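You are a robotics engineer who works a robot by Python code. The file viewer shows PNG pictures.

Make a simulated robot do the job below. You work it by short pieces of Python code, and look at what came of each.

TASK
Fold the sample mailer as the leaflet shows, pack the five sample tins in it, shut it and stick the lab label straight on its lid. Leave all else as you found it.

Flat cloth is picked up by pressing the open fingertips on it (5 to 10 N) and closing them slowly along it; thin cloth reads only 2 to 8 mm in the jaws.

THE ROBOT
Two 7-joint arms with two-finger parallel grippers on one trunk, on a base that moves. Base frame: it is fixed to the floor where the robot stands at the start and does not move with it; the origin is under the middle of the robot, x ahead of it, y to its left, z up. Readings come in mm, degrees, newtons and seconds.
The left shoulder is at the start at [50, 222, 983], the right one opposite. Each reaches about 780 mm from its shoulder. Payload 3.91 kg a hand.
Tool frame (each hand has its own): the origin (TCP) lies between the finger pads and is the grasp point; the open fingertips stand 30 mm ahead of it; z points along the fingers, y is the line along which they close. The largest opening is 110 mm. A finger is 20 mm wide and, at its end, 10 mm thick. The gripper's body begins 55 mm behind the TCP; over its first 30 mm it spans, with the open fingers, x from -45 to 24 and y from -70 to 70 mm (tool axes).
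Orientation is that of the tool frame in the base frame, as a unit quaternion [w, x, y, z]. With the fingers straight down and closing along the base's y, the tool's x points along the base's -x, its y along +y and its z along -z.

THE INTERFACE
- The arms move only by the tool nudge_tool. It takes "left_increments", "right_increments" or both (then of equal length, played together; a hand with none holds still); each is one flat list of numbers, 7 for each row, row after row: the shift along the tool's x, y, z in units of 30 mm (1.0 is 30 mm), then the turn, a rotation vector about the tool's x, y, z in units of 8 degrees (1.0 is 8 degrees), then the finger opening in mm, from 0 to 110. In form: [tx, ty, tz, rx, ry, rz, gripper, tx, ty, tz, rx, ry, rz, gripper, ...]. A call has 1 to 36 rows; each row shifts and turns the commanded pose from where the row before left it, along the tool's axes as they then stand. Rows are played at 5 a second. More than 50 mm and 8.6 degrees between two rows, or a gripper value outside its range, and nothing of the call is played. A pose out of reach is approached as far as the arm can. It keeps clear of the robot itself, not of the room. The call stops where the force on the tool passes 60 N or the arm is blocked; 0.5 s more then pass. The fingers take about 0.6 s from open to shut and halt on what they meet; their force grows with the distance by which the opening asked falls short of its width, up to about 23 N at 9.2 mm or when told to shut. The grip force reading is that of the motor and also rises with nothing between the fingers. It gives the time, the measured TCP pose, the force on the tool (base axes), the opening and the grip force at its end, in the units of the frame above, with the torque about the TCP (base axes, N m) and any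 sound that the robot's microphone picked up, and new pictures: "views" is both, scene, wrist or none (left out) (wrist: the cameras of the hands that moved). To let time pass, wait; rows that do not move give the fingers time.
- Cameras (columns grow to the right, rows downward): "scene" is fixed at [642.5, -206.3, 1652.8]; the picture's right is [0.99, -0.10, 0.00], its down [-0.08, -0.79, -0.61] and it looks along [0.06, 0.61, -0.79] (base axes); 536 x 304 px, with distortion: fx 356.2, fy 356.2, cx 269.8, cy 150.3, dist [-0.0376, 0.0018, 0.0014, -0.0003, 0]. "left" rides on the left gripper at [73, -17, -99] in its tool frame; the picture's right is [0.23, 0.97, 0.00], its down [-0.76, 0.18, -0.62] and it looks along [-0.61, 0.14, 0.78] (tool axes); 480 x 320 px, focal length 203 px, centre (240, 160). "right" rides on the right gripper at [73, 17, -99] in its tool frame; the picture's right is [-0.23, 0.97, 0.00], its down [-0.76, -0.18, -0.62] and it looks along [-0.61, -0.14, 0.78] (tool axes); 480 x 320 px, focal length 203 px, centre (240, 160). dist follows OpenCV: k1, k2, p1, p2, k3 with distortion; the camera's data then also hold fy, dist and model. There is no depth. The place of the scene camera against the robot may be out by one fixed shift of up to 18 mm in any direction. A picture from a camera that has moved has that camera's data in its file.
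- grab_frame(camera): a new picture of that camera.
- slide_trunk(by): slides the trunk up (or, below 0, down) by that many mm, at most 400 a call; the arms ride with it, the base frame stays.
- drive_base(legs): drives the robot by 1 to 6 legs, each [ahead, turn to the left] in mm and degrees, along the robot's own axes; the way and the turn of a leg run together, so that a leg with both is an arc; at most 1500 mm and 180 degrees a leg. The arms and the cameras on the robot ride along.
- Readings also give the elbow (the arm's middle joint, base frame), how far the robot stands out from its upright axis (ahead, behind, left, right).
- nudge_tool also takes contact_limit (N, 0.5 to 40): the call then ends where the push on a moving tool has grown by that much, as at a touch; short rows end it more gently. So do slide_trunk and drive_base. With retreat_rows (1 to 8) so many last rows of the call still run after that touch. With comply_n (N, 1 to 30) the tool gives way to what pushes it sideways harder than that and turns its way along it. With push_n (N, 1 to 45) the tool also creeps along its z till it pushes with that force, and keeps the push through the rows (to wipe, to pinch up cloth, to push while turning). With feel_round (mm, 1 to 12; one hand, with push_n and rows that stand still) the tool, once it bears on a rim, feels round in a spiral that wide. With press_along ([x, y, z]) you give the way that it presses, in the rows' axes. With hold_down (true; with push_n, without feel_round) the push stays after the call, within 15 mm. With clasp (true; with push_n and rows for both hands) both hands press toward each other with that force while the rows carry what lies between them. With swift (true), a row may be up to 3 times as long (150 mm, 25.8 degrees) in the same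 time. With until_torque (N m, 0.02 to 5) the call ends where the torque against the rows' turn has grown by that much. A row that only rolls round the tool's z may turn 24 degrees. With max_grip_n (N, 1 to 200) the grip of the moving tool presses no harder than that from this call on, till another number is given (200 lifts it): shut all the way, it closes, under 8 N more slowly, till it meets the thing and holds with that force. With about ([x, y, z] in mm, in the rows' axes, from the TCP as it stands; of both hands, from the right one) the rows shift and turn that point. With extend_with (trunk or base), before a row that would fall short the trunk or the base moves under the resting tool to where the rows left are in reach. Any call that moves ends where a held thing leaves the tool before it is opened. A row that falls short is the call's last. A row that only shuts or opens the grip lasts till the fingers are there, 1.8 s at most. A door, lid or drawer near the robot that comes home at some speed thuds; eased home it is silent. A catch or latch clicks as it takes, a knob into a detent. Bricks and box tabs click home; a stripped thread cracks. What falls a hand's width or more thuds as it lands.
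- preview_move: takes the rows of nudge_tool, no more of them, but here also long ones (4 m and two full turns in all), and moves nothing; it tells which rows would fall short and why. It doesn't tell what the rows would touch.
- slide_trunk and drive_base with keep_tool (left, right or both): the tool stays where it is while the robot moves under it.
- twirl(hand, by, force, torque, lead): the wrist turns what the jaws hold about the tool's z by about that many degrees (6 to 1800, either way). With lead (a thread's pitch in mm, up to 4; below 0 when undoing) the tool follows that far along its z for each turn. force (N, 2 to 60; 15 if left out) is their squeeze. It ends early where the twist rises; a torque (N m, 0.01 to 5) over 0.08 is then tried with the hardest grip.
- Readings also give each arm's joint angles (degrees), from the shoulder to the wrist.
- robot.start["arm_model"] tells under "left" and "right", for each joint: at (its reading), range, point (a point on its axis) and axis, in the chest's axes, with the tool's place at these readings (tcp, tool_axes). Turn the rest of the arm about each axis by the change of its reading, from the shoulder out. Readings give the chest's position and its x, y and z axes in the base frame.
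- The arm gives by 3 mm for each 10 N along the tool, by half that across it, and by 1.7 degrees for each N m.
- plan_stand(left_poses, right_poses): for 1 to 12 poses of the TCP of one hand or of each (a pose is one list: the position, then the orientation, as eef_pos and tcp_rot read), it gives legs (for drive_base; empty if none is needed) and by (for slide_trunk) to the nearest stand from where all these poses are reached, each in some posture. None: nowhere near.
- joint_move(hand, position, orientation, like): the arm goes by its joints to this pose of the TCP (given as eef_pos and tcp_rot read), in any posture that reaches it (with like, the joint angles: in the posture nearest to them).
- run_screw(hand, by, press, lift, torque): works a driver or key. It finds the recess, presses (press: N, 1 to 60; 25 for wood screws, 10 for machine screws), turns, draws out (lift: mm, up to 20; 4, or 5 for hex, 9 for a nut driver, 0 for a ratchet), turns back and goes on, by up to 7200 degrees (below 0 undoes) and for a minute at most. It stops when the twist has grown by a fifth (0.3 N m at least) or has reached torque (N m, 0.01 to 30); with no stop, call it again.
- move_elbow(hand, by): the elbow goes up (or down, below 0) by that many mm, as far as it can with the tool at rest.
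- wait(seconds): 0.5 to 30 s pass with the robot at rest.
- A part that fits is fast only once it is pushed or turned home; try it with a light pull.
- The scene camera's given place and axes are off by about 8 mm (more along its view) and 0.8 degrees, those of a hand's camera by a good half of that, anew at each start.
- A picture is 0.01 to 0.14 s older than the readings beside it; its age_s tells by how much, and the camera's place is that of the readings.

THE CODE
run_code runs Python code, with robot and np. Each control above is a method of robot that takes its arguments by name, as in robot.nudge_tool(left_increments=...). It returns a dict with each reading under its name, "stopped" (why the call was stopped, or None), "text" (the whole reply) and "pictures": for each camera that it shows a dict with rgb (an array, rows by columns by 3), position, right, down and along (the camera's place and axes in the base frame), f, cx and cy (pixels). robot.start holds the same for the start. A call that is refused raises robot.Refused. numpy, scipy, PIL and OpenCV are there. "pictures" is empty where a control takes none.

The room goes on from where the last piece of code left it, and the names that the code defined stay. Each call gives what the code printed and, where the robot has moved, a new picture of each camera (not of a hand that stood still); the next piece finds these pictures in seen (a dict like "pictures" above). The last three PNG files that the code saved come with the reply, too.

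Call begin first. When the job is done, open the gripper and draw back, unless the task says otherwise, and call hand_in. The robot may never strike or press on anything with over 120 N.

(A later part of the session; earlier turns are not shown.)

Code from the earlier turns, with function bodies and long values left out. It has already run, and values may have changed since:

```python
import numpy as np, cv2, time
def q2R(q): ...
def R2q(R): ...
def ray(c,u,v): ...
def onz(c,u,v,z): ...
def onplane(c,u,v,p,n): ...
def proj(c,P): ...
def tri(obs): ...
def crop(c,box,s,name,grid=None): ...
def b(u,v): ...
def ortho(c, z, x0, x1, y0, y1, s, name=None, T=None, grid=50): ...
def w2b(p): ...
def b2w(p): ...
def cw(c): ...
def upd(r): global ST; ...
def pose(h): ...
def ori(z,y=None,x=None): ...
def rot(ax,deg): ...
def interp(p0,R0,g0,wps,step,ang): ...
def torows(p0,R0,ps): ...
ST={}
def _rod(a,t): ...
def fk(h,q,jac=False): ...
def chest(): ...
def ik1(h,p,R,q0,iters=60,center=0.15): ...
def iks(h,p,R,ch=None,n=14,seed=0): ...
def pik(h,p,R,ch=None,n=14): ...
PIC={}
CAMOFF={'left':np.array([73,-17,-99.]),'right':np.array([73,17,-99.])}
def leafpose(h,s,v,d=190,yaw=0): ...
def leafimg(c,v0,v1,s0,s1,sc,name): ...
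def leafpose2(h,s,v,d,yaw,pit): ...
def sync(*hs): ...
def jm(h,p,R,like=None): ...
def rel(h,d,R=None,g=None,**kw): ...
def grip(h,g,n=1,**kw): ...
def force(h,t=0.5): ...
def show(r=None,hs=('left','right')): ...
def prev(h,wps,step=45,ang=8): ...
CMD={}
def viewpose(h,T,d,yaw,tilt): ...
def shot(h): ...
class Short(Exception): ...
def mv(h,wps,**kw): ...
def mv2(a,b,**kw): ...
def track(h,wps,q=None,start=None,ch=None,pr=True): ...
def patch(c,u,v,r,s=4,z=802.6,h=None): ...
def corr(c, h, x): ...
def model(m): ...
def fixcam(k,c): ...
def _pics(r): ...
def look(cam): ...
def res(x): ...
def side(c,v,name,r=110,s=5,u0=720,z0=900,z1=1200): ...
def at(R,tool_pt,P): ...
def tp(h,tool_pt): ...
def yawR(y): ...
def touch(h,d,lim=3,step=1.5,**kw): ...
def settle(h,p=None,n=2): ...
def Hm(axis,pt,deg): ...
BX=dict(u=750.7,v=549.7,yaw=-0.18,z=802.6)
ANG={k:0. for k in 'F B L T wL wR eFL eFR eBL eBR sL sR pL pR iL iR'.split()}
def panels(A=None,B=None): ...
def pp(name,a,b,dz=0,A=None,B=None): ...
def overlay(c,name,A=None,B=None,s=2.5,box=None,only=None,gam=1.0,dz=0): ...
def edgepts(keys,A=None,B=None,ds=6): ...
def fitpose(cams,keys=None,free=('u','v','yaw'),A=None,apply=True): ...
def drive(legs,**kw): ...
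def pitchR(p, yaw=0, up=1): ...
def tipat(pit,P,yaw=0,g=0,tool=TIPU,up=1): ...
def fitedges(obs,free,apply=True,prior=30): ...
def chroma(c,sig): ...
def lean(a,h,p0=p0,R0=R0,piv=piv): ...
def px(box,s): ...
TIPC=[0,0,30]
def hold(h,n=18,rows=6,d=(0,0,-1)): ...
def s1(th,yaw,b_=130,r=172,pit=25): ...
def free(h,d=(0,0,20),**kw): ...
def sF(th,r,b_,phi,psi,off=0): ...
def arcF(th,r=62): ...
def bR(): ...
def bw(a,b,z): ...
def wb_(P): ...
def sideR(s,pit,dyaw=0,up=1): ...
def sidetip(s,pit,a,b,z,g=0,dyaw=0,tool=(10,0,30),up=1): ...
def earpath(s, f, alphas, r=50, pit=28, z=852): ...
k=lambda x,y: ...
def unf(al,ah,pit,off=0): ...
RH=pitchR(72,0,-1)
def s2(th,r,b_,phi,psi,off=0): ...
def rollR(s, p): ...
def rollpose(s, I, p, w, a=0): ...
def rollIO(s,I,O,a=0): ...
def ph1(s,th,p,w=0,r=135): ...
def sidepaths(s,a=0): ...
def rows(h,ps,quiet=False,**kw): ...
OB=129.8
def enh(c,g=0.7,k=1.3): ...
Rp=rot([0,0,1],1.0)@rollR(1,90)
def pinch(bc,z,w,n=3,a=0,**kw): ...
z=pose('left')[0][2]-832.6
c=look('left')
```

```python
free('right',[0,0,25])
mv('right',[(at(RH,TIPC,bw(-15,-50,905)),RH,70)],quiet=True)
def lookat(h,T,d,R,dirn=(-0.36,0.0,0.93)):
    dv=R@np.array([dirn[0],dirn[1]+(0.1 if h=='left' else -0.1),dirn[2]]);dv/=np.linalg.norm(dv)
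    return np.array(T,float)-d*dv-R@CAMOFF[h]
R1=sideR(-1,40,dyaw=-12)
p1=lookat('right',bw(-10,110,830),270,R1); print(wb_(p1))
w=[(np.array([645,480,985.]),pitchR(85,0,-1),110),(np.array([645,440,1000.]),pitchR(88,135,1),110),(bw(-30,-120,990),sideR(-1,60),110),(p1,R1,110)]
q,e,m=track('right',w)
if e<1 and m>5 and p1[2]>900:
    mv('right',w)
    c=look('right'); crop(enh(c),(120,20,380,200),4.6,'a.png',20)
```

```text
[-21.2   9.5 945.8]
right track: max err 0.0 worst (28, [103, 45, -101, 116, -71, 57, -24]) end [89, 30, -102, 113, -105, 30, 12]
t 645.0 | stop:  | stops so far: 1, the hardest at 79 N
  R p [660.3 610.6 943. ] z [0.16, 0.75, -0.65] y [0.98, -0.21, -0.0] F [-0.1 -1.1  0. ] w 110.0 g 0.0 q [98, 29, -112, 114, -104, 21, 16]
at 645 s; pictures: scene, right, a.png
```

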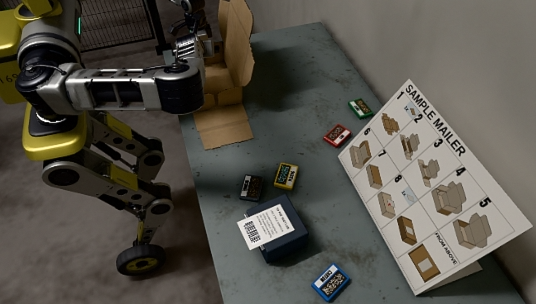

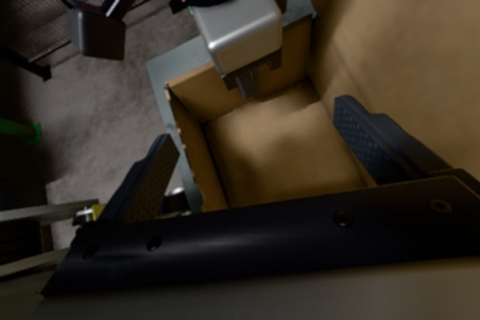

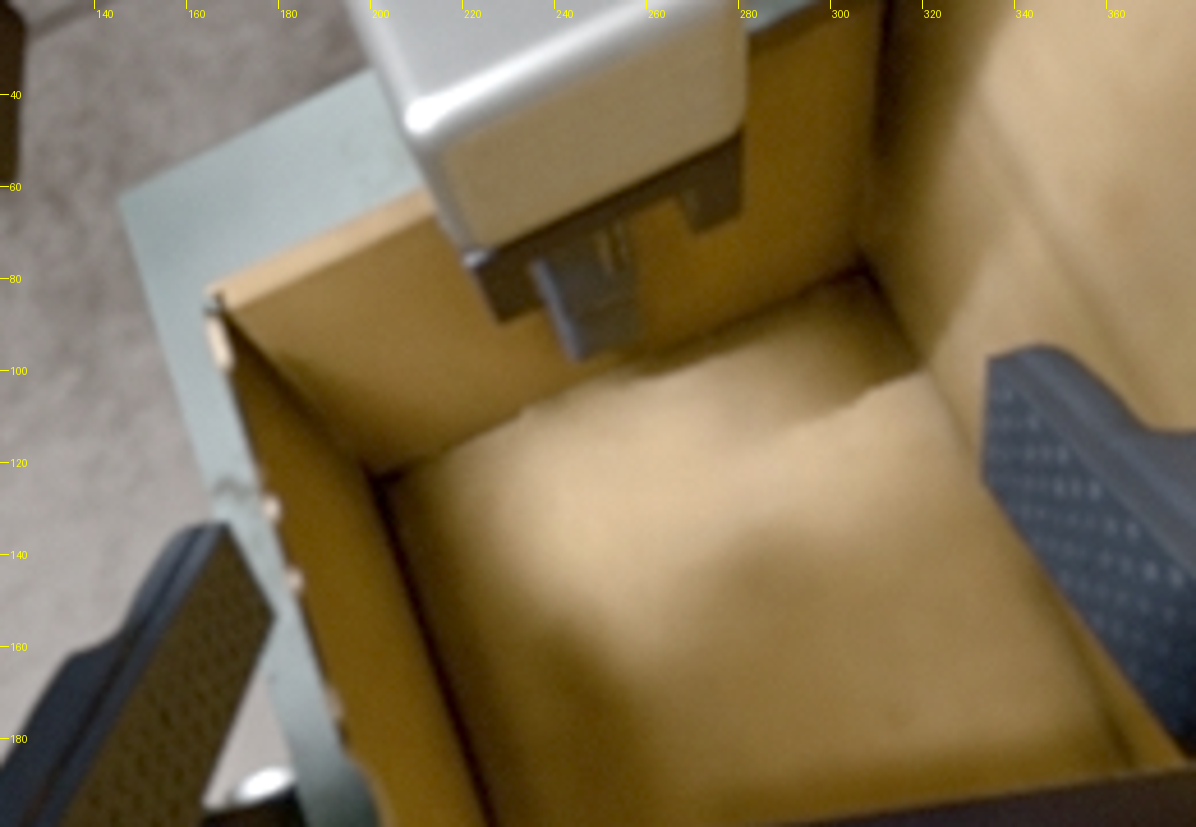

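```python
cr=c; cl=look('left')
a=px((120,20),4.6)
def line3(c1,p1,p2,c2,q1,q2):
    # line seen in two cameras
    o1,d1=ray(c1,*p1);_,d2=ray(c1,*p2);n=np.cross(d1,d2)
    return [np.round(wb_(onplane(c2,*q,o1,n)),1) for q in (q1,q2)]
b_=px((170,0),6)
print('inner top',line3(cl,b_(828,5),b_(520,880),cr,a(232,308),a(432,215)))
print('outer top',line3(cl,b_(1000,5),b_(660,810),cr,a(208,288),a(420,187)))
print('bottom',line3(cl,b_(438,5),b_(325,640),cr,a(378,478),a(858,268)))
print('bottom on base',wb_(onz(cr,*a(378,478),803)),wb_(onz(cr,*a(858,268),803)))
print('front crease',wb_(onz(cr,*a(490,820),803)),wb_(onz(cr,*a(385,490),803)), 'back',wb_(onz(cr,*a(875,275),803)),wb_(onz(cr,*a(1120,740),803)))
print('front top',wb_(onz(cr,*a(212,315),879.5)),wb_(onz(cr,*a(335,700),879.5)))
crop(enh(cr),(150,60,230,140),14,'a.png',10);
```

```text
inner top [array([-80.2, 124.2, 874.1]), array([-28.8, 124.4, 873.9])]
outer top [array([-84.9, 133.3, 872.5]), array([-29.1, 133.3, 873.1])]
bottom [array([-76.1, 103.6, 808.1]), array([ 74.5, 107.1, 802.6])]
bottom on base [-77.3 106.3 803. ] [ 74.3 106.9 803. ]
front crease [-78.4  -1.6 803. ] [-76.5 101.7 803. ] back [ 77.6 102.8 803. ] [ 78.9 -38.6 803. ]
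front top [-83.3 120.4 879.5] [-82.1  25.3 879.5]
at 645 s; pictures: a.png
```

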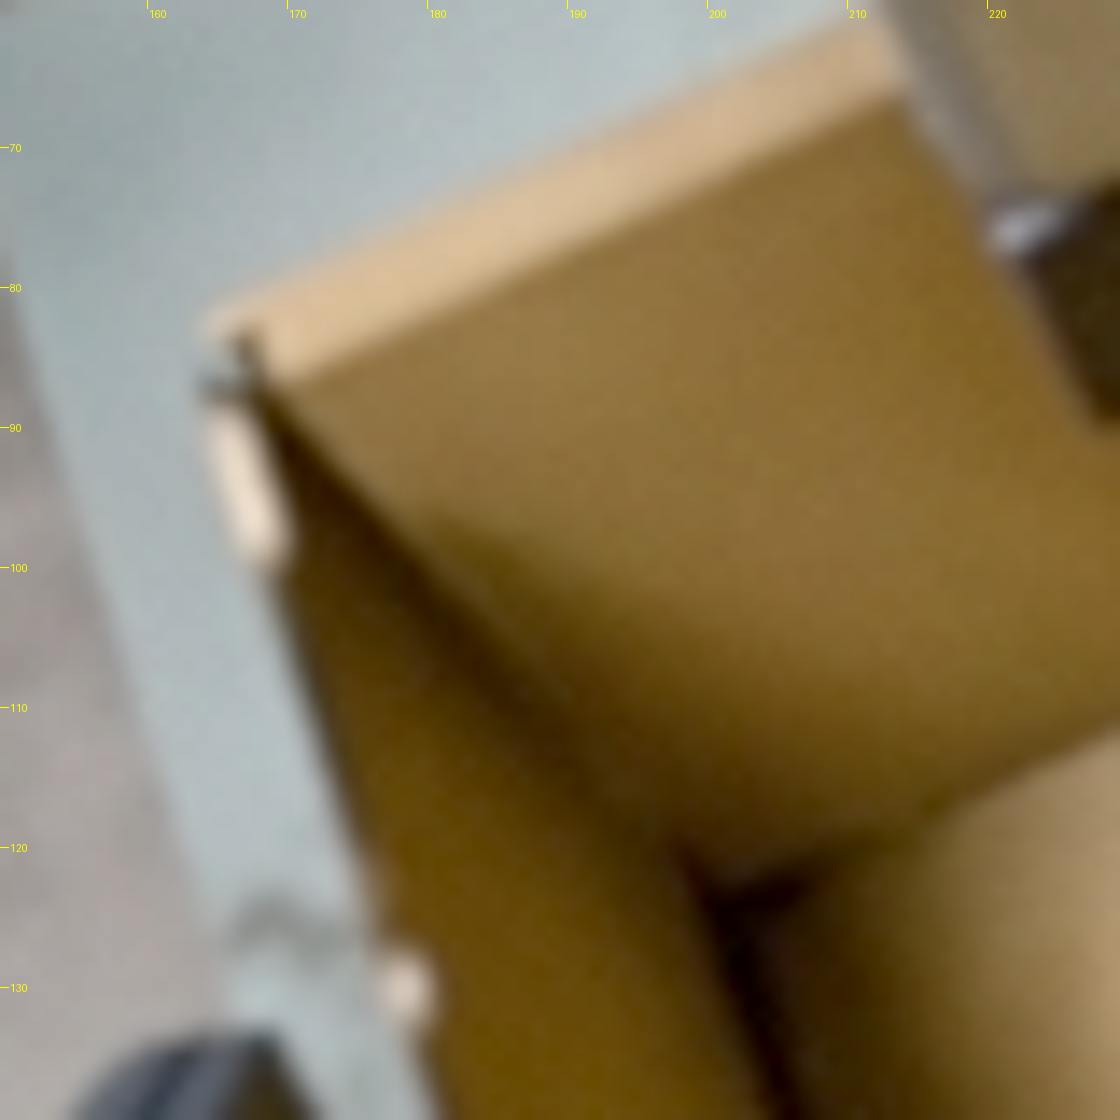

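```python
BX.update(v=609.3,u=683.8,yaw=0.0)
w=[(bw(-30,-120,990),sideR(-1,60),70),(np.array([645,440,1000.]),pitchR(88,135,1),70),(np.array([645,480,985.]),pitchR(85,0,-1),70),(at(RH,TIPC,bw(-15,-50,915)),RH,70)]
mv('right',w,quiet=True)
mv('right',[(at(RH,TIPC,bw(-15,-50,822)),RH,70)],step=20,quiet=True)
touch('right',[0,0,-22],5,step=1.3); hold('right',20)
show(None,('left',))
sync('left'); p0,R0=CMD['left']; Opt=p0+R0@[0,ST['left_width']/2+1,30]
def rock(d,dz=0,db=0):
    Q=rot([1,0,0],-d) if d else np.eye(3); return (Opt+Q@(p0-Opt)+[0,db,dz],Q@R0,0)
for d in (2,4,6,8):
    r=rows('left',[rock(d)]*3,contact_limit=15); print(ST['left_wrist_torque'])
    if r['stopped'] or ST['left_width']<15: break
```

```text
t 654.8 | stop: stopped in row 15 (right hand): the force on the tool changed by as much as was asked; the commanded pose now  | stops so far: 1, the hardest at 79 N
  R p [659.9 557.6 834. ] z [0.31, 0.0, -0.95] y [-0.0, 1.0, -0.0] F [-0.1 -0.3  0.5] w 69.7 g 0.0 q [98, 7, -120, 106, -110, 64, -74]
t 656.2 | stop:  | stops so far: 1, the hardest at 79 N
  R p [659.8 557.4 833.6] z [0.31, 0.0, -0.95] y [-0.0, 1.0, -0.0] F [-1.4 -2.5 19.7] w 70.0 g 0.5 q [97, 7, -120, 106, -111, 64, -74]
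  L p [683.2 728.  856.1] z [-0.0, -0.02, -1.0] y [-0.01, 1.0, -0.02] F [ 0.6  1.8 -0.7] w 16.3 g 16.8 q [70, 45, -82, 106, 76, -87, 60]
t 657.2 | stop:  | stops so far: 1, the hardest at 79 N
  L p [684.2 729.8 856.9] z [-0.0, -0.05, -1.0] y [-0.01, 1.0, -0.05] F [ 1.4  3.8 -0.5] w 13.8 g 23.0 q [70, 46, -81, 106, 77, -86, 59]
[-0.02, -0.01, 0.02]
at 657 s; pictures: scene, right, left
```

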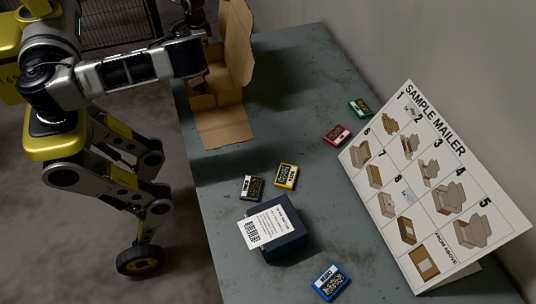

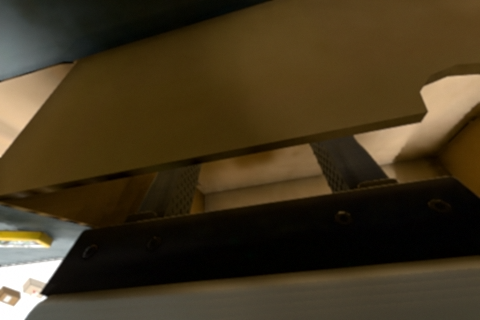

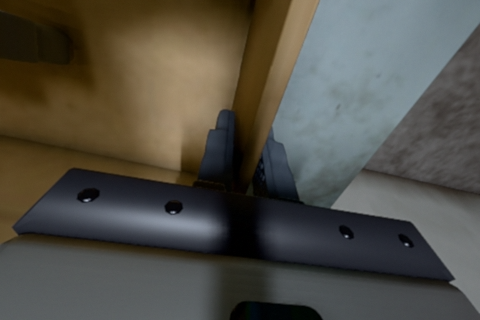

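```python
for d,db in ((2,1.5),(3,2.5),(4,3),(4,3),(2,3),(0,3)):
    r=rows('left',[rock(d,0,db)]*5,contact_limit=15)
    if r['stopped']: break
r=upd(robot.wait(seconds=2)); show(r,('left',))
c=look('left'); crop(enh(c),(170,0,350,200),6,'a.png',20);
```

```text
t 658.4 | stop:  | stops so far: 1, the hardest at 79 N
  L p [684.1 730.3 856.9] z [0.0, -0.05, -1.0] y [-0.01, 1.0, -0.05] F [2.  2.3 0.8] w 13.0 g 22.8 q [70, 47, -81, 106, 77, -86, 59]
t 659.6 | stop:  | stops so far: 1, the hardest at 79 N
  L p [683.2 731.6 856.4] z [-0.0, -0.06, -1.0] y [-0.01, 1.0, -0.06] F [ 0.9 -1.6 -0.4] w 11.3 g 23.6 q [70, 47, -80, 106, 77, -86, 58]
t 660.8 | stop:  | stops so far: 1, the hardest at 79 N
  L p [683.3 731.7 856.4] z [-0.0, -0.06, -1.0] y [-0.01, 1.0, -0.06] F [ 2.6 -3.3 -0.4] w 11.3 g 23.2 q [70, 47, -80, 106, 77, -86, 58]
t 662.0 | stop:  | stops so far: 1, the hardest at 79 N
  L p [683.2 731.9 856.4] z [0.0, -0.06, -1.0] y [-0.01, 1.0, -0.06] F [ 2.7 -5.5 -0.3] w 11.2 g 22.6 q [70, 47, -80, 106, 77, -85, 58]
t 663.2 | stop:  | stops so far: 1, the hardest at 79 N
  L p [682.8 731.8 856.5] z [0.0, -0.04, -1.0] y [-0.01, 1.0, -0.04] F [ 3.  -1.5 -0.2] w 10.6 g 24.0 q [70, 47, -81, 107, 76, -86, 59]
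t 664.4 | stop:  | stops so far: 1, the hardest at 79 N
  L p [682.7 731.6 856.4] z [0.0, -0.01, -1.0] y [-0.01, 1.0, -0.01] F [1.9 1.6 0.4] w 9.5 g 23.5 q [70, 46, -81, 106, 76, -88, 60]
t 666.4 | stop:  | stops so far: 1, the hardest at 79 N
  L p [682.7 731.6 856.4] z [0.0, -0.01, -1.0] y [-0.01, 1.0, -0.01] F [2.3 2.1 0.6] w 9.4 g 23.3 q [70, 46, -81, 106, 76, -88, 60]
at 666 s; pictures: scene, left, a.png
```

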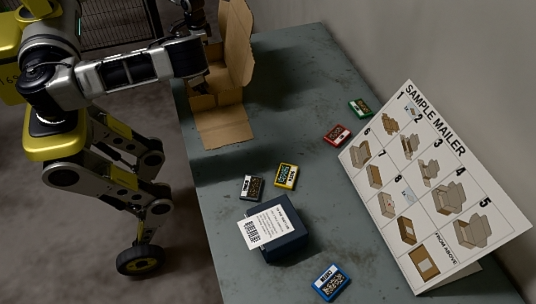

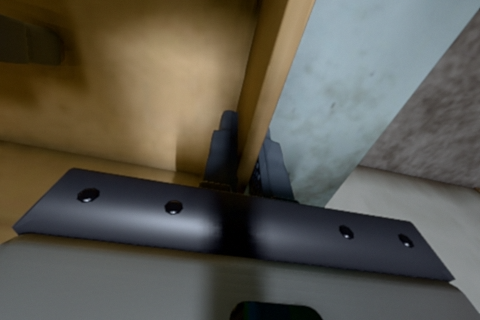

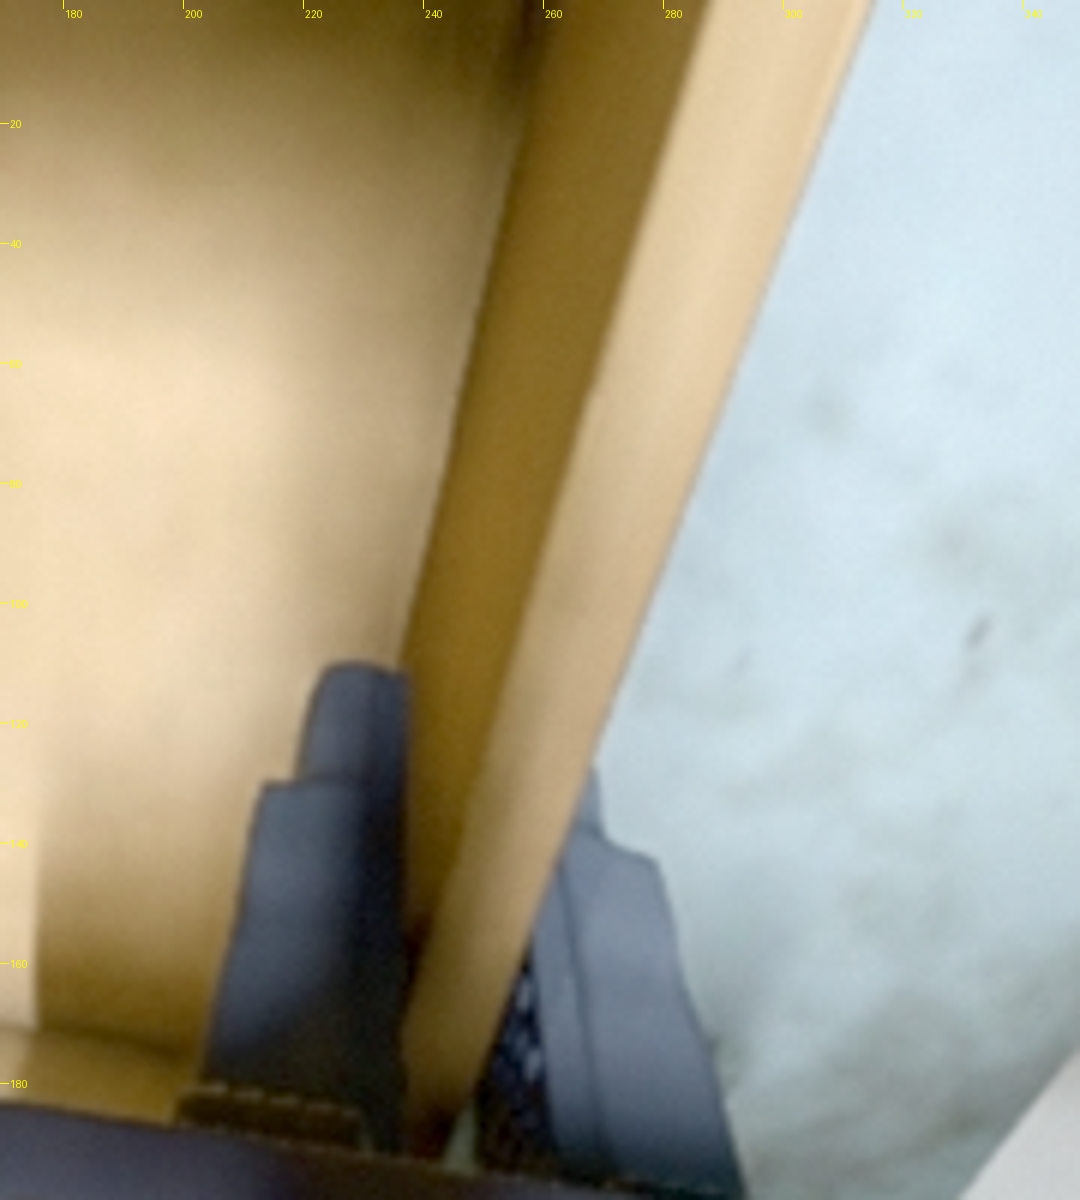

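```python
r=robot.wait(seconds=0.5); upd(r); print(r['text'])
for k in('scene','left','right'): look(k)
crop(PIC['scene'],(130,0,400,190),4,'a.png',20); crop(PIC['left'],(0,0,480,320),2.5,'b.png',40); crop(PIC['right'],(0,0,480,320),2.5,'c.png',40)
```

```text
t: 667.0
left_eef_pos: [509.7, 861.1, 856.4]
left_tcp_rot: [0.001, -0.112, 0.994, -0.006]
left_ft_force: [2.6, 1.2, 0.4]
left_mean force: [1.87, 2.08, 0.87]
left_wrist_torque: [0.11, 0.06, -0.02]
left_width: 9.4
left_grip_force: 22.8
left_joint angles: [70.2, 45.8, -81.3, 106.4, 75.7, -87.8, 59.9]
left_elbow: [297.9, 1057.8, 1059.4]
right_eef_pos: [524.5, 686.3, 833.6]
right_tcp_rot: [0.157, -0.109, 0.981, 0.017]
right_ft_force: [-0.4, -1.3, 19.5]
right_mean force: [-1.08, -2.31, 19.46]
right_still pressing with: 20
right_wrist_torque: [-0.06, 0.01, 0.07]
right_width: 70.0
right_grip_force: 0.0
right_joint angles: [97.3, 7.3, -120.3, 105.6, -110.9, 63.5, -73.7]
right_elbow: [529.5, 429.1, 1157.5]
trunk travel left (down, up): [-373.0, 109.0]
robot x, y, heading: [134.8, 594.5, 12.6]
stands out: [467.0, 293.0, 486.0, 306.0]
chest position: [138.1, 592.3, 1130.6]
chest axes: [[0.9754, 0.2205, 0.0013], [-0.2205, 0.9754, 0.0001], [-0.0012, -0.0003, 1.0]]
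stops so far: 1, the hardest at 79 N
at 667 s; pictures: scene, a.png, b.png, c.png
```

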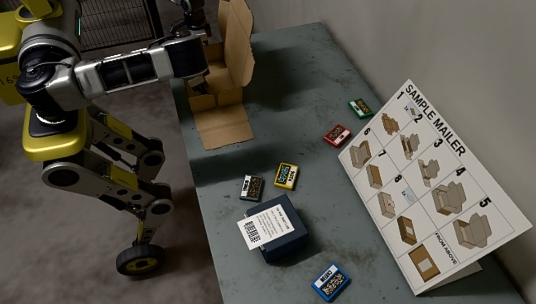

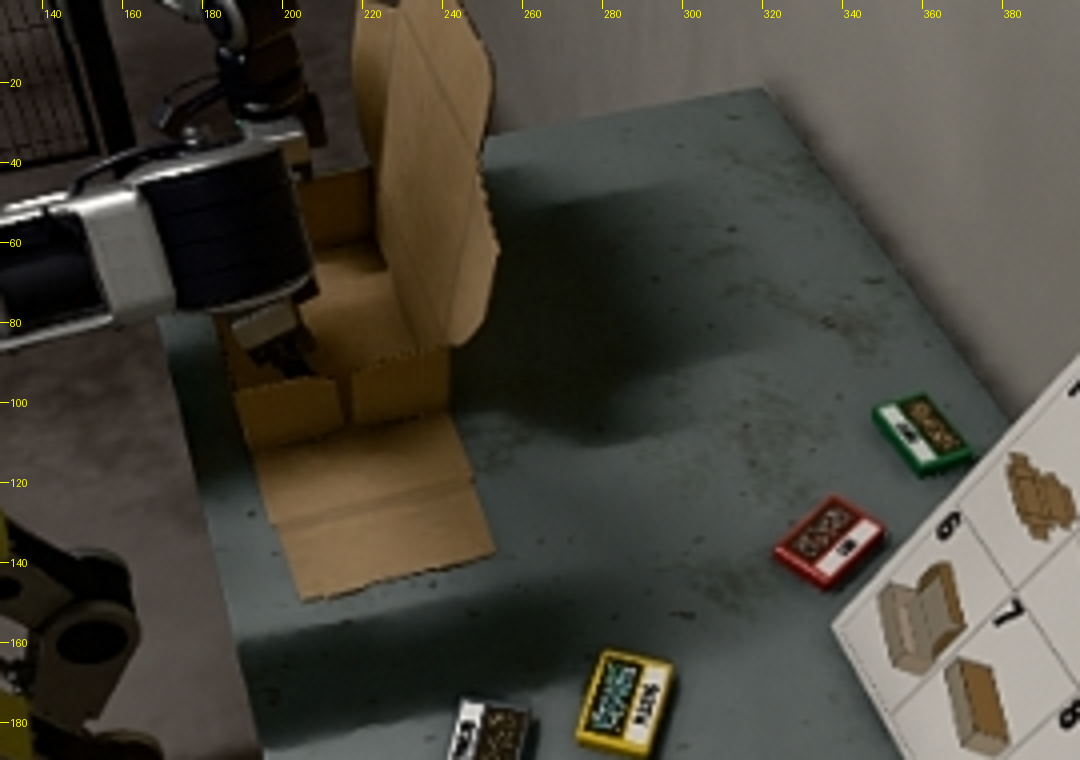

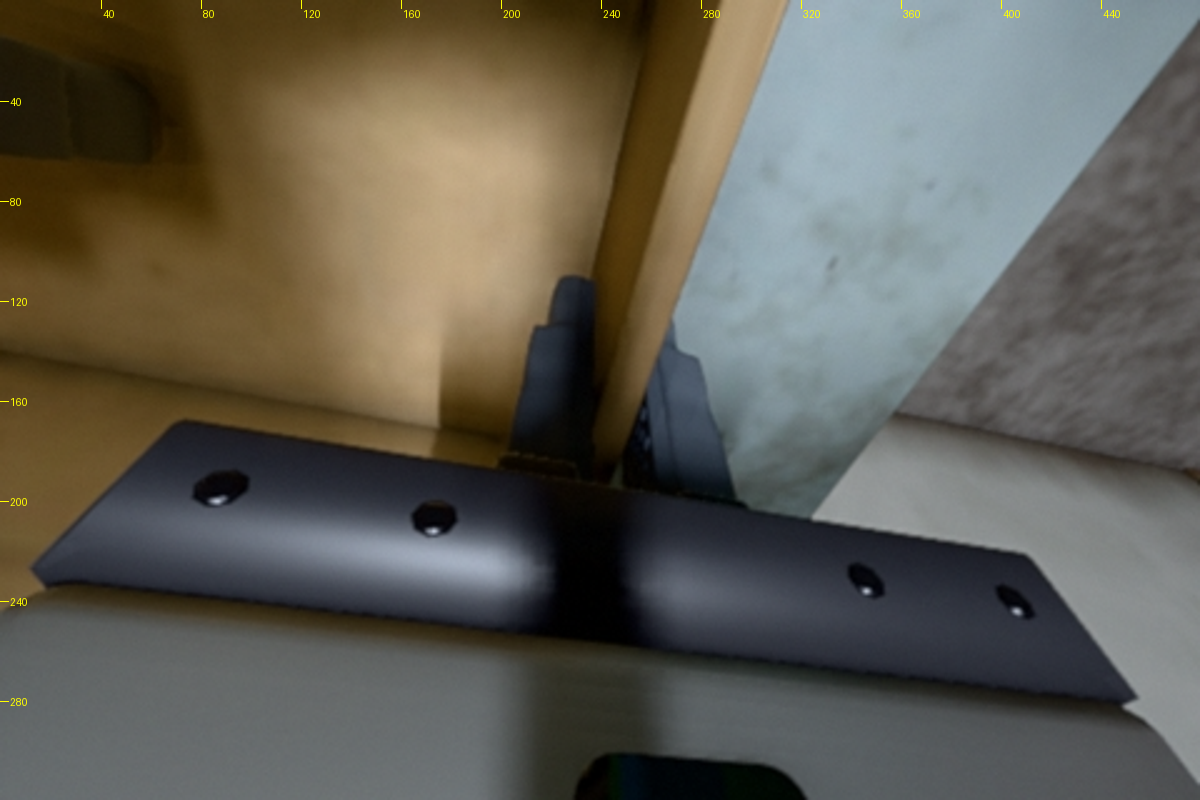

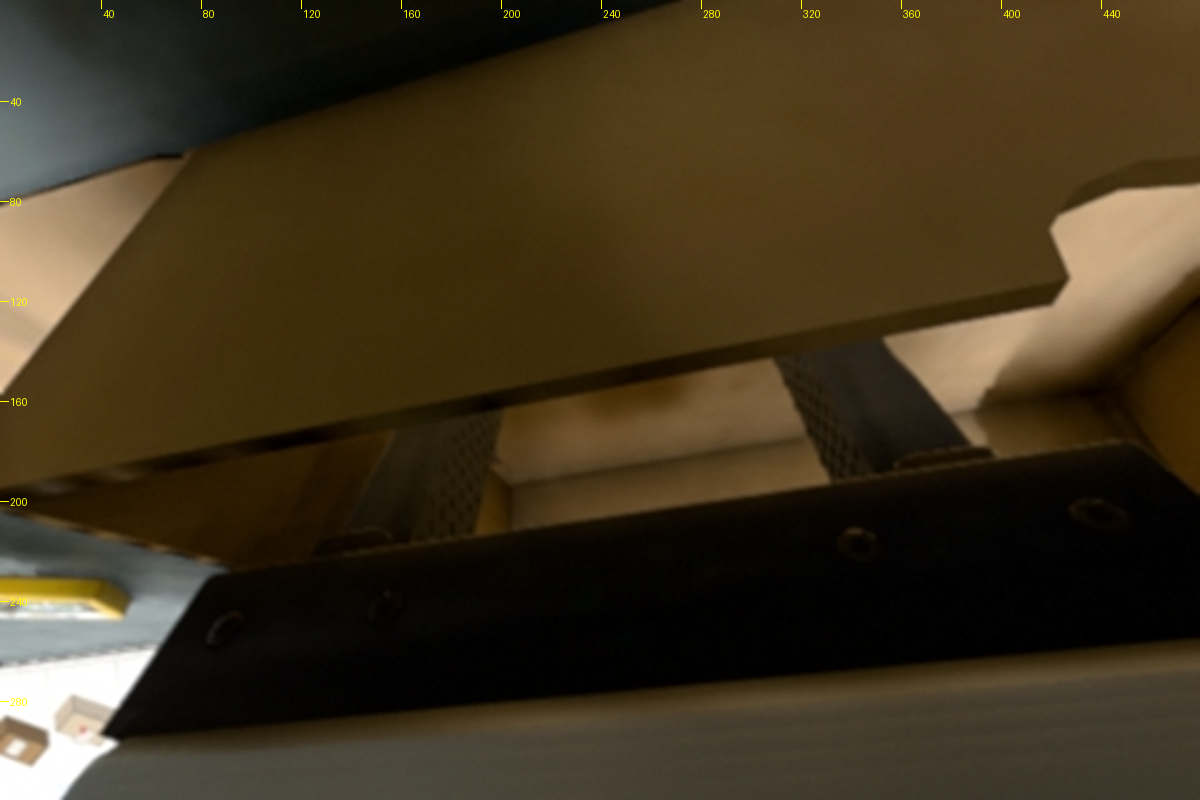

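```python
LOG=[]
def upd(r):
    ST.update({k:v for k,v in r.items() if k not in('pictures',)})
    for l in r.get('text','').split('\n'):
        if any(w in l.lower() for w in('click','sound','heard','thud','crack','microphone','snap')):
            LOG.append((r.get('t'),l)); print('  !! SOUND',r.get('t'),l)
    return r
print([k for k in ST if not k.startswith(('left','right'))])
print({k:ST[k] for k in ST if 'sound' in k or 'hear' in k})
sync('left')
grip('left',18,3)
c=shot('left'); crop(c,(120,0,400,210),4,'a.png',20)
grip('left',28,3)
c=shot('left'); crop(c,(120,0,400,210),4,'b.png',20)
```

```text
['stopped', 'text', 't', 'trunk travel left (down, up)', 'robot x, y, heading', 'stands out', 'chest position', 'chest axes', 'arm_model', 'taken', 'stopped in row 6 (right hand)', 'stopped in row 13 (right hand)', 'stopped in row 12 (right hand)', 'stopped in row 12 (left hand)', 'stopped in row 8 (left hand)', 'stops so far', 'stopped in row 2 (right hand)', 'stopped in row 9 (left hand)', 'stopped in row 8 (right hand)', 'stopped in row 7 (right hand)', 'stopped in row 9 (right hand)', 'stopped in row 14 (right hand)', 'stopped in row 15 (right hand)', 'stopped in row 16 (right hand)', 'stopped in row 17 (left hand)', 'stopped in row 6 (left hand)']
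{}
t 668.0 | stop:  | stops so far: 1, the hardest at 79 N
  L p [682.  731.  857.8] z [0.0, -0.01, -1.0] y [-0.01, 1.0, -0.01] F [ 0.5 -0.8 -0.1] w 18.5 g 0.1 q [70, 46, -81, 107, 76, -88, 60]
t 669.4 | stop:  | stops so far: 1, the hardest at 79 N
  L p [682.2 730.6 857.4] z [0.0, -0.01, -1.0] y [-0.01, 1.0, -0.01] F [-0.6  0.   0.3] w 28.6 g 0.1 q [70, 46, -81, 107, 75, -88, 60]
at 670 s; pictures: scene, left, a.png, b.png
```

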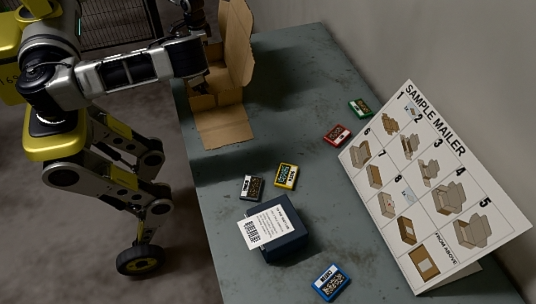

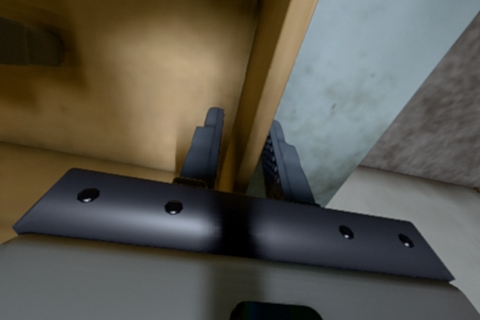

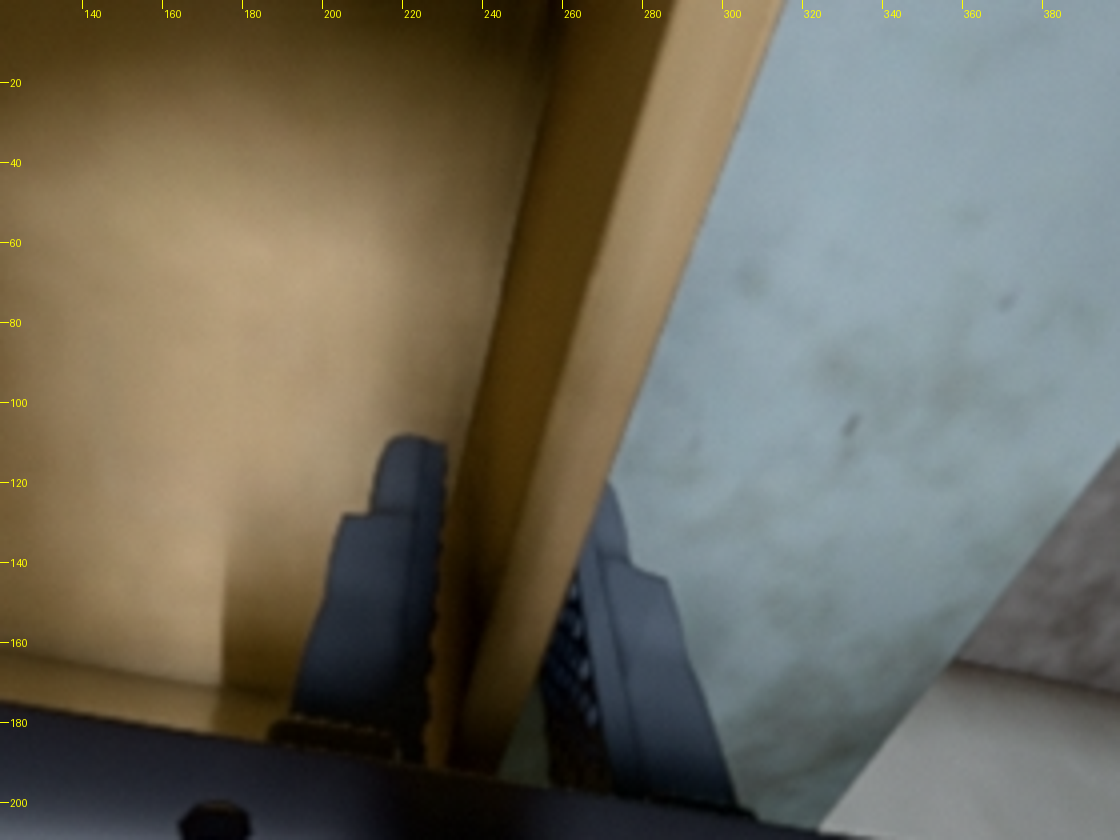

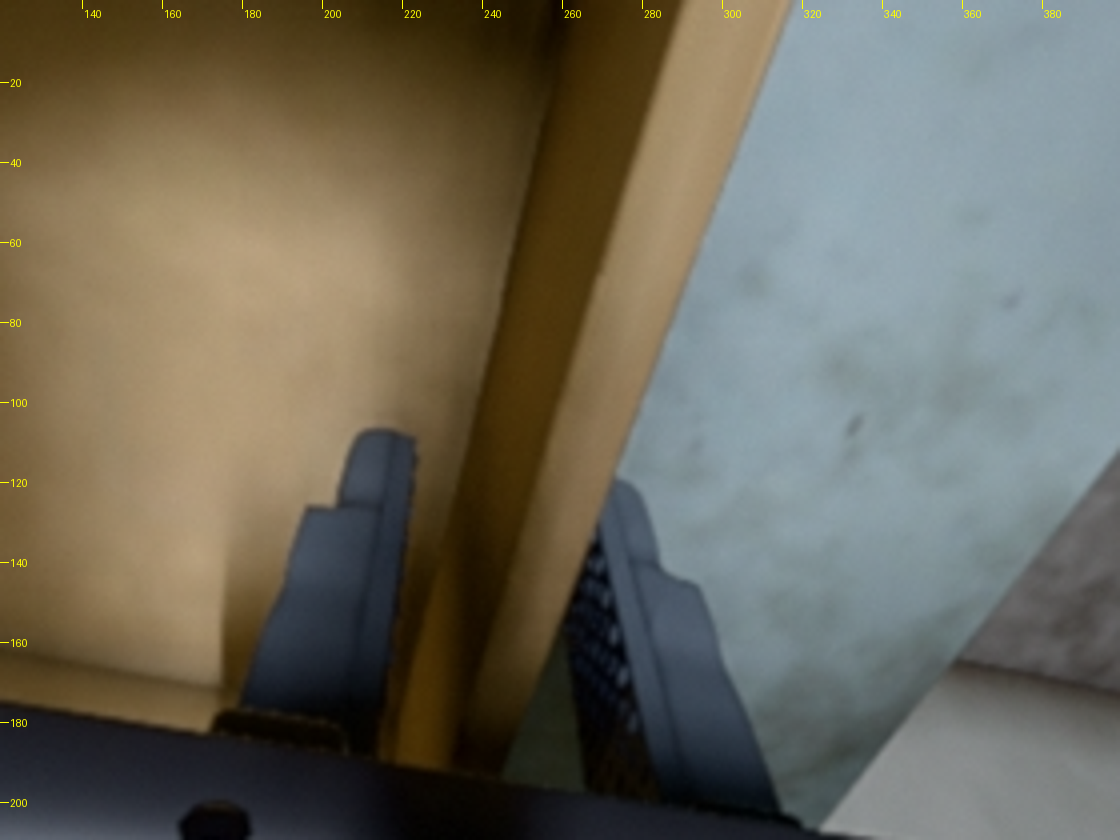

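```python
ANG.update(sL=90,pL=90,iL=90)
print(ANG,BX)
rel('left',[0,0,75],step=15)
free('right',[0,0,25])
track('right',[(np.array([645,480,985.]),pitchR(85,0,-1),20)])
mv('right',[(CMD['right'][0]+[-8,0,70],None,30)],step=20)
mv('right',[(np.array([645,480,985.]),pitchR(85,0,-1),0)])
R=rollR(1,90)
mv('left',[(np.array([700,670,925.]),R,60)])
c=shot('left'); crop(enh(c),(0,0,480,230),2.5,'a.png',20); overlay(enh(c),'b.png')
```

```text
{'F': 87, 'B': 87, 'L': -14, 'T': 0.0, 'wL': 13.1, 'wR': 2.3, 'eFL': 94, 'eFR': 94, 'eBL': 95, 'eBR': 93, 'sL': 90, 'sR': 0.0, 'pL': 90, 'pR': 0.0, 'iL': 90, 'iR': 0.0} {'u': 683.8, 'v': 609.3, 'yaw': 0.0, 'z': 802.6}
t 671.3 | stop:  | stops so far: 1, the hardest at 79 N
  L p [681.3 733.2 933.2] z [0.0, -0.01, -1.0] y [-0.01, 1.0, -0.01] F [ 1.  -0.4  0. ] w 28.6 g 0.0 q [77, 46, -76, 109, 84, -97, 61]
right track: max err 0.0 worst (30, [108, 24, -107, 114, -87, 75, -92]) end [111, 29, -104, 114, -80, 79, -97]
t 673.1 | stop:  | stops so far: 1, the hardest at 79 N
  R p [651.7 556.6 921.4] z [0.31, 0.0, -0.95] y [-0.0, 1.0, -0.0] F [-0.6  0.   0. ] w 29.8 g 0.1 q [107, 11, -112, 111, -99, 70, -78]
t 674.2 | stop:  | stops so far: 1, the hardest at 79 N
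  R p [646.3 479.7 987. ] z [0.08, 0.01, -1.0] y [-0.0, 1.0, 0.01] F [ 1.   1.2 -0.2] w 0.0 g 18.7 q [112, 29, -106, 114, -78, 77, -98]
t 675.7 | stop:  | stops so far: 1, the hardest at 79 N
  L p [701.5 670.8 926.5] z [-0.0, -0.0, -1.0] y [-0.0, 1.0, -0.0] F [-0.4 -0.   0.9] w 60.4 g 0.0 q [78, 34, -77, 101, 81, -98, 65]
at 676 s; pictures: scene, right, left, a.png, b.png
```

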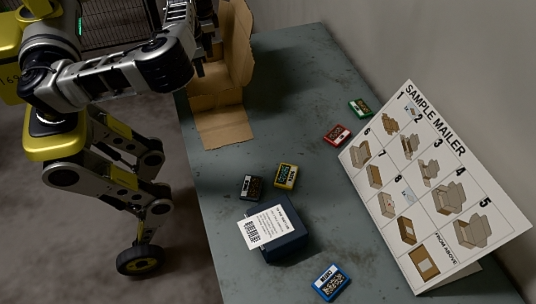

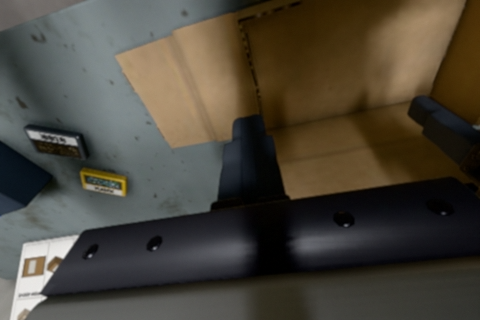

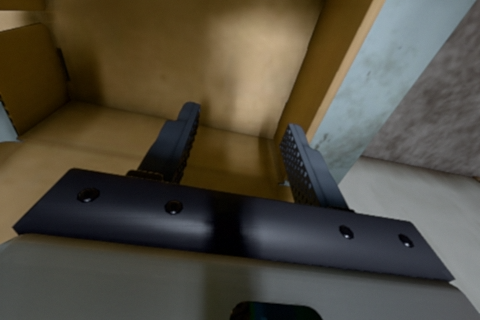

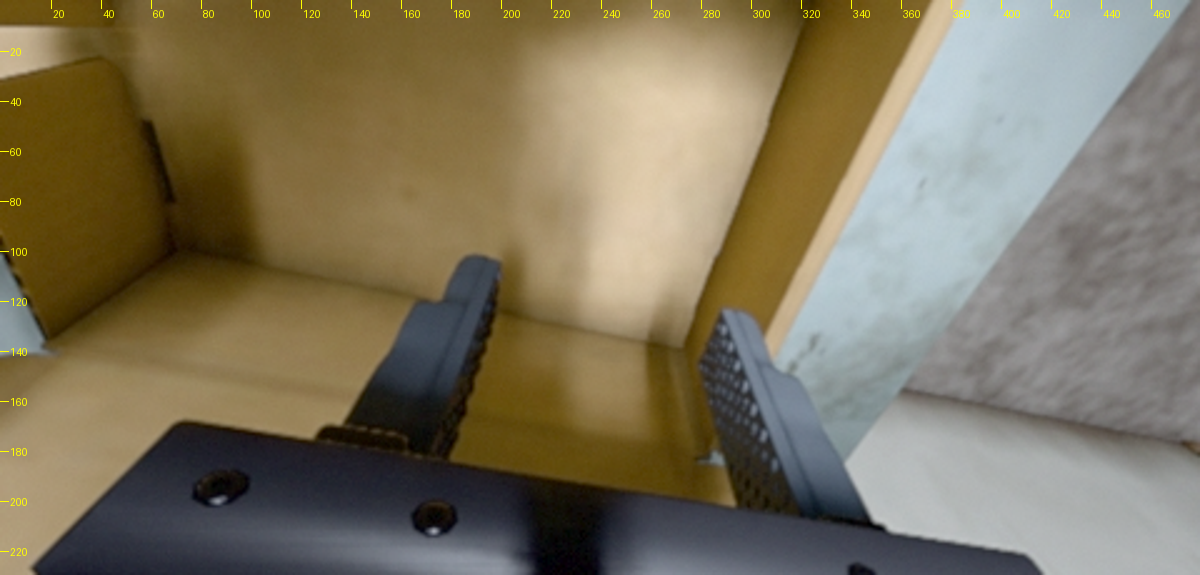

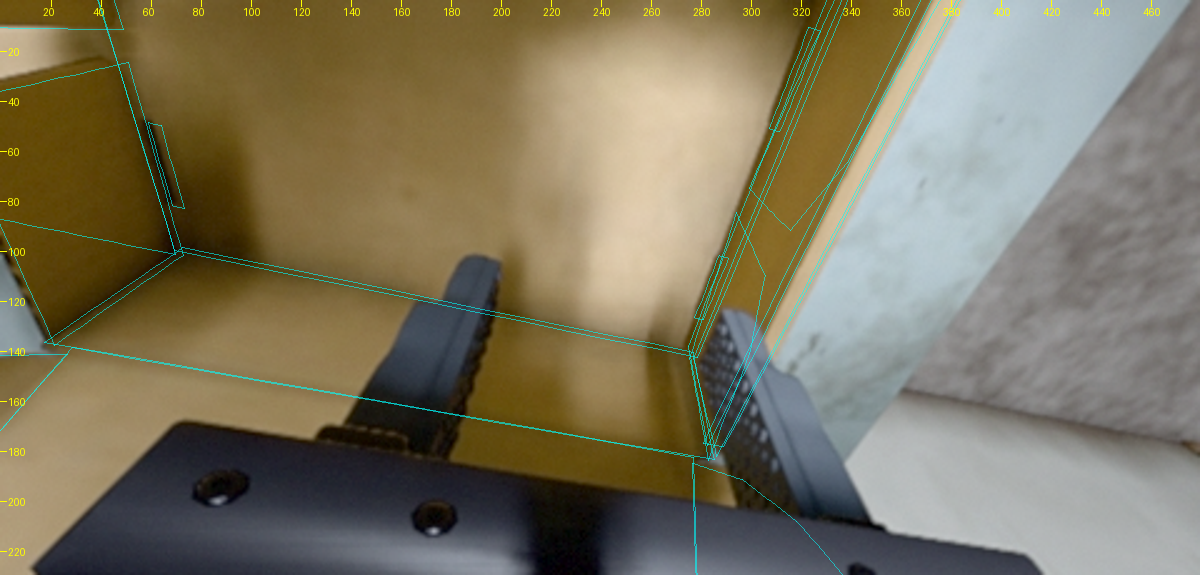

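```python
print([k for k in ST if k.startswith(('left','right'))])
mv('left',[(np.array([690,672,925.]),R,4),(np.array([690,672,845.]),R,4)],step=20)
c=shot('left'); crop(enh(c),(200,0,440,180),5,'a.png',20)
ortho(enh(c),802.6,600,780,680,760,6,'b.png',grid=10)
```

```text
['left_eef_pos', 'left_tcp_rot', 'left_ft_force', 'left_wrist_torque', 'left_width', 'left_grip_force', 'left_joint angles', 'left_elbow', 'right_eef_pos', 'right_tcp_rot', 'right_ft_force', 'right_wrist_torque', 'right_width', 'right_grip_force', 'right_joint angles', 'right_elbow', "left joints allow a turn about the tool's z of", "right joints allow a turn about the tool's z of", 'left_mean force', 'right_mean force', 'right hand out of reach, approached as far as the arm can', 'right_still pressing with', 'left hand out of reach, approached as far as the arm can', 'left_still pressing with']
t 677.7 | stop:  | stops so far: 1, the hardest at 79 N
  L p [690.3 671.4 846.7] z [-0.0, -0.0, -1.0] y [-0.0, 1.0, -0.0] F [ 0.1  1.3 -0.1] w 2.9 g 0.0 q [70, 35, -82, 101, 73, -89, 65]
at 678 s; pictures: scene, left, a.png, b.png
```

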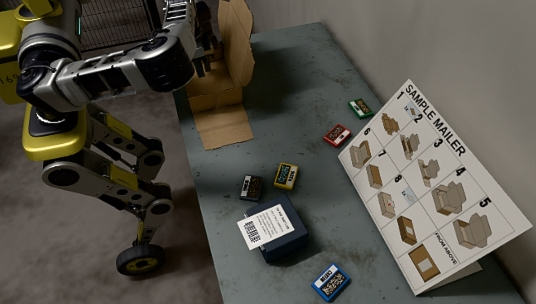

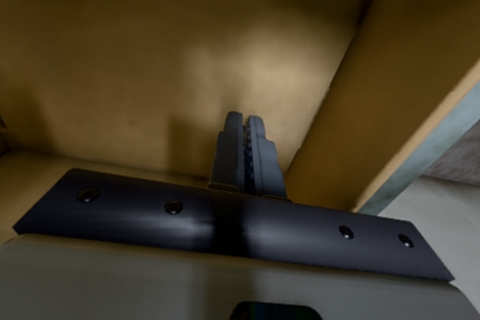

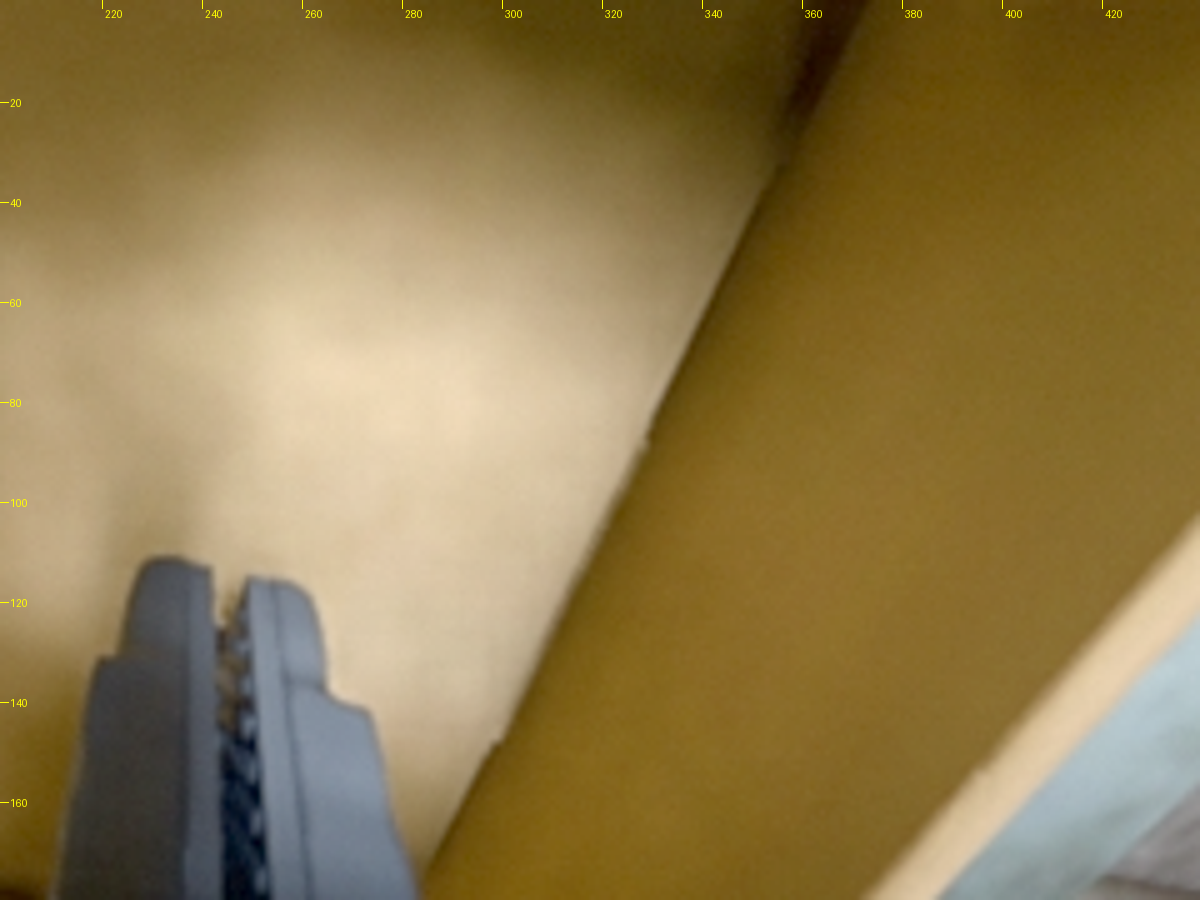

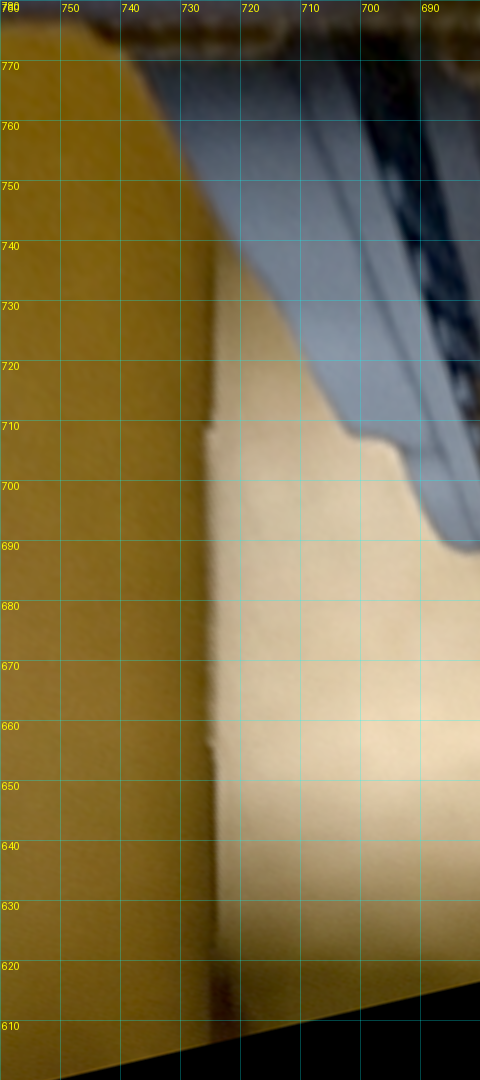

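```python
BX.update(u=682.5,v=607.0)
P0,P1,P2,P3=sidepaths(-1)
W0=[rollpose(-1,(320,110),50,0),rollpose(-1,(320,20),42,0)]
q,e,m=track('right',W0)
q,e,m=track('right',[ph1(-1,10,40)]+P1[1:]+P2+P3,q=q,start=W0[-1][:2])
mv('right',W0[:1])
R=rollR(1,90)
mv('left',[(np.array([690,590,845.]),R,4)],step=20)
c2=shot('left'); crop(enh(c2),(240,0,480,200),5,'a.png',20)
ortho(enh(c2),802.6,600,780,680,760,6,'b.png',grid=10); print(c2['position'],c['position'])
```

```text
right track: max err 23.3 worst (1, [76, 74, -90, 95, -52, 65, -171]) end [41, 67, -56, 87, -57, 69, -171]
right track: max err 8.6 worst (1, [33, 62, -46, 90, -64, 69, -171]) end [75, 26, -88, 99, -104, 88, -107]
t 680.2 | stop:  | stops so far: 1, the hardest at 79 N
  R p [684.  268.5 940.5] z [-0.0, 0.64, -0.76] y [0.0, 0.76, 0.64] F [-0.2 -0.5  0. ] w 0.0 g 18.1 q [90, 74, -99, 98, -52, 68, -167]
t 681.5 | stop:  | stops so far: 1, the hardest at 79 N
  L p [689.2 589.2 846.4] z [-0.0, -0.0, -1.0] y [-0.0, 1.0, -0.0] F [-0.6 -1.  -0.7] w 2.9 g 0.0 q [70, 20, -83, 93, 71, -91, 71]
[621.6 573.4 945.7] [622.  654.6 945.8]
at 682 s; pictures: scene, right, left, a.png, b.png
```

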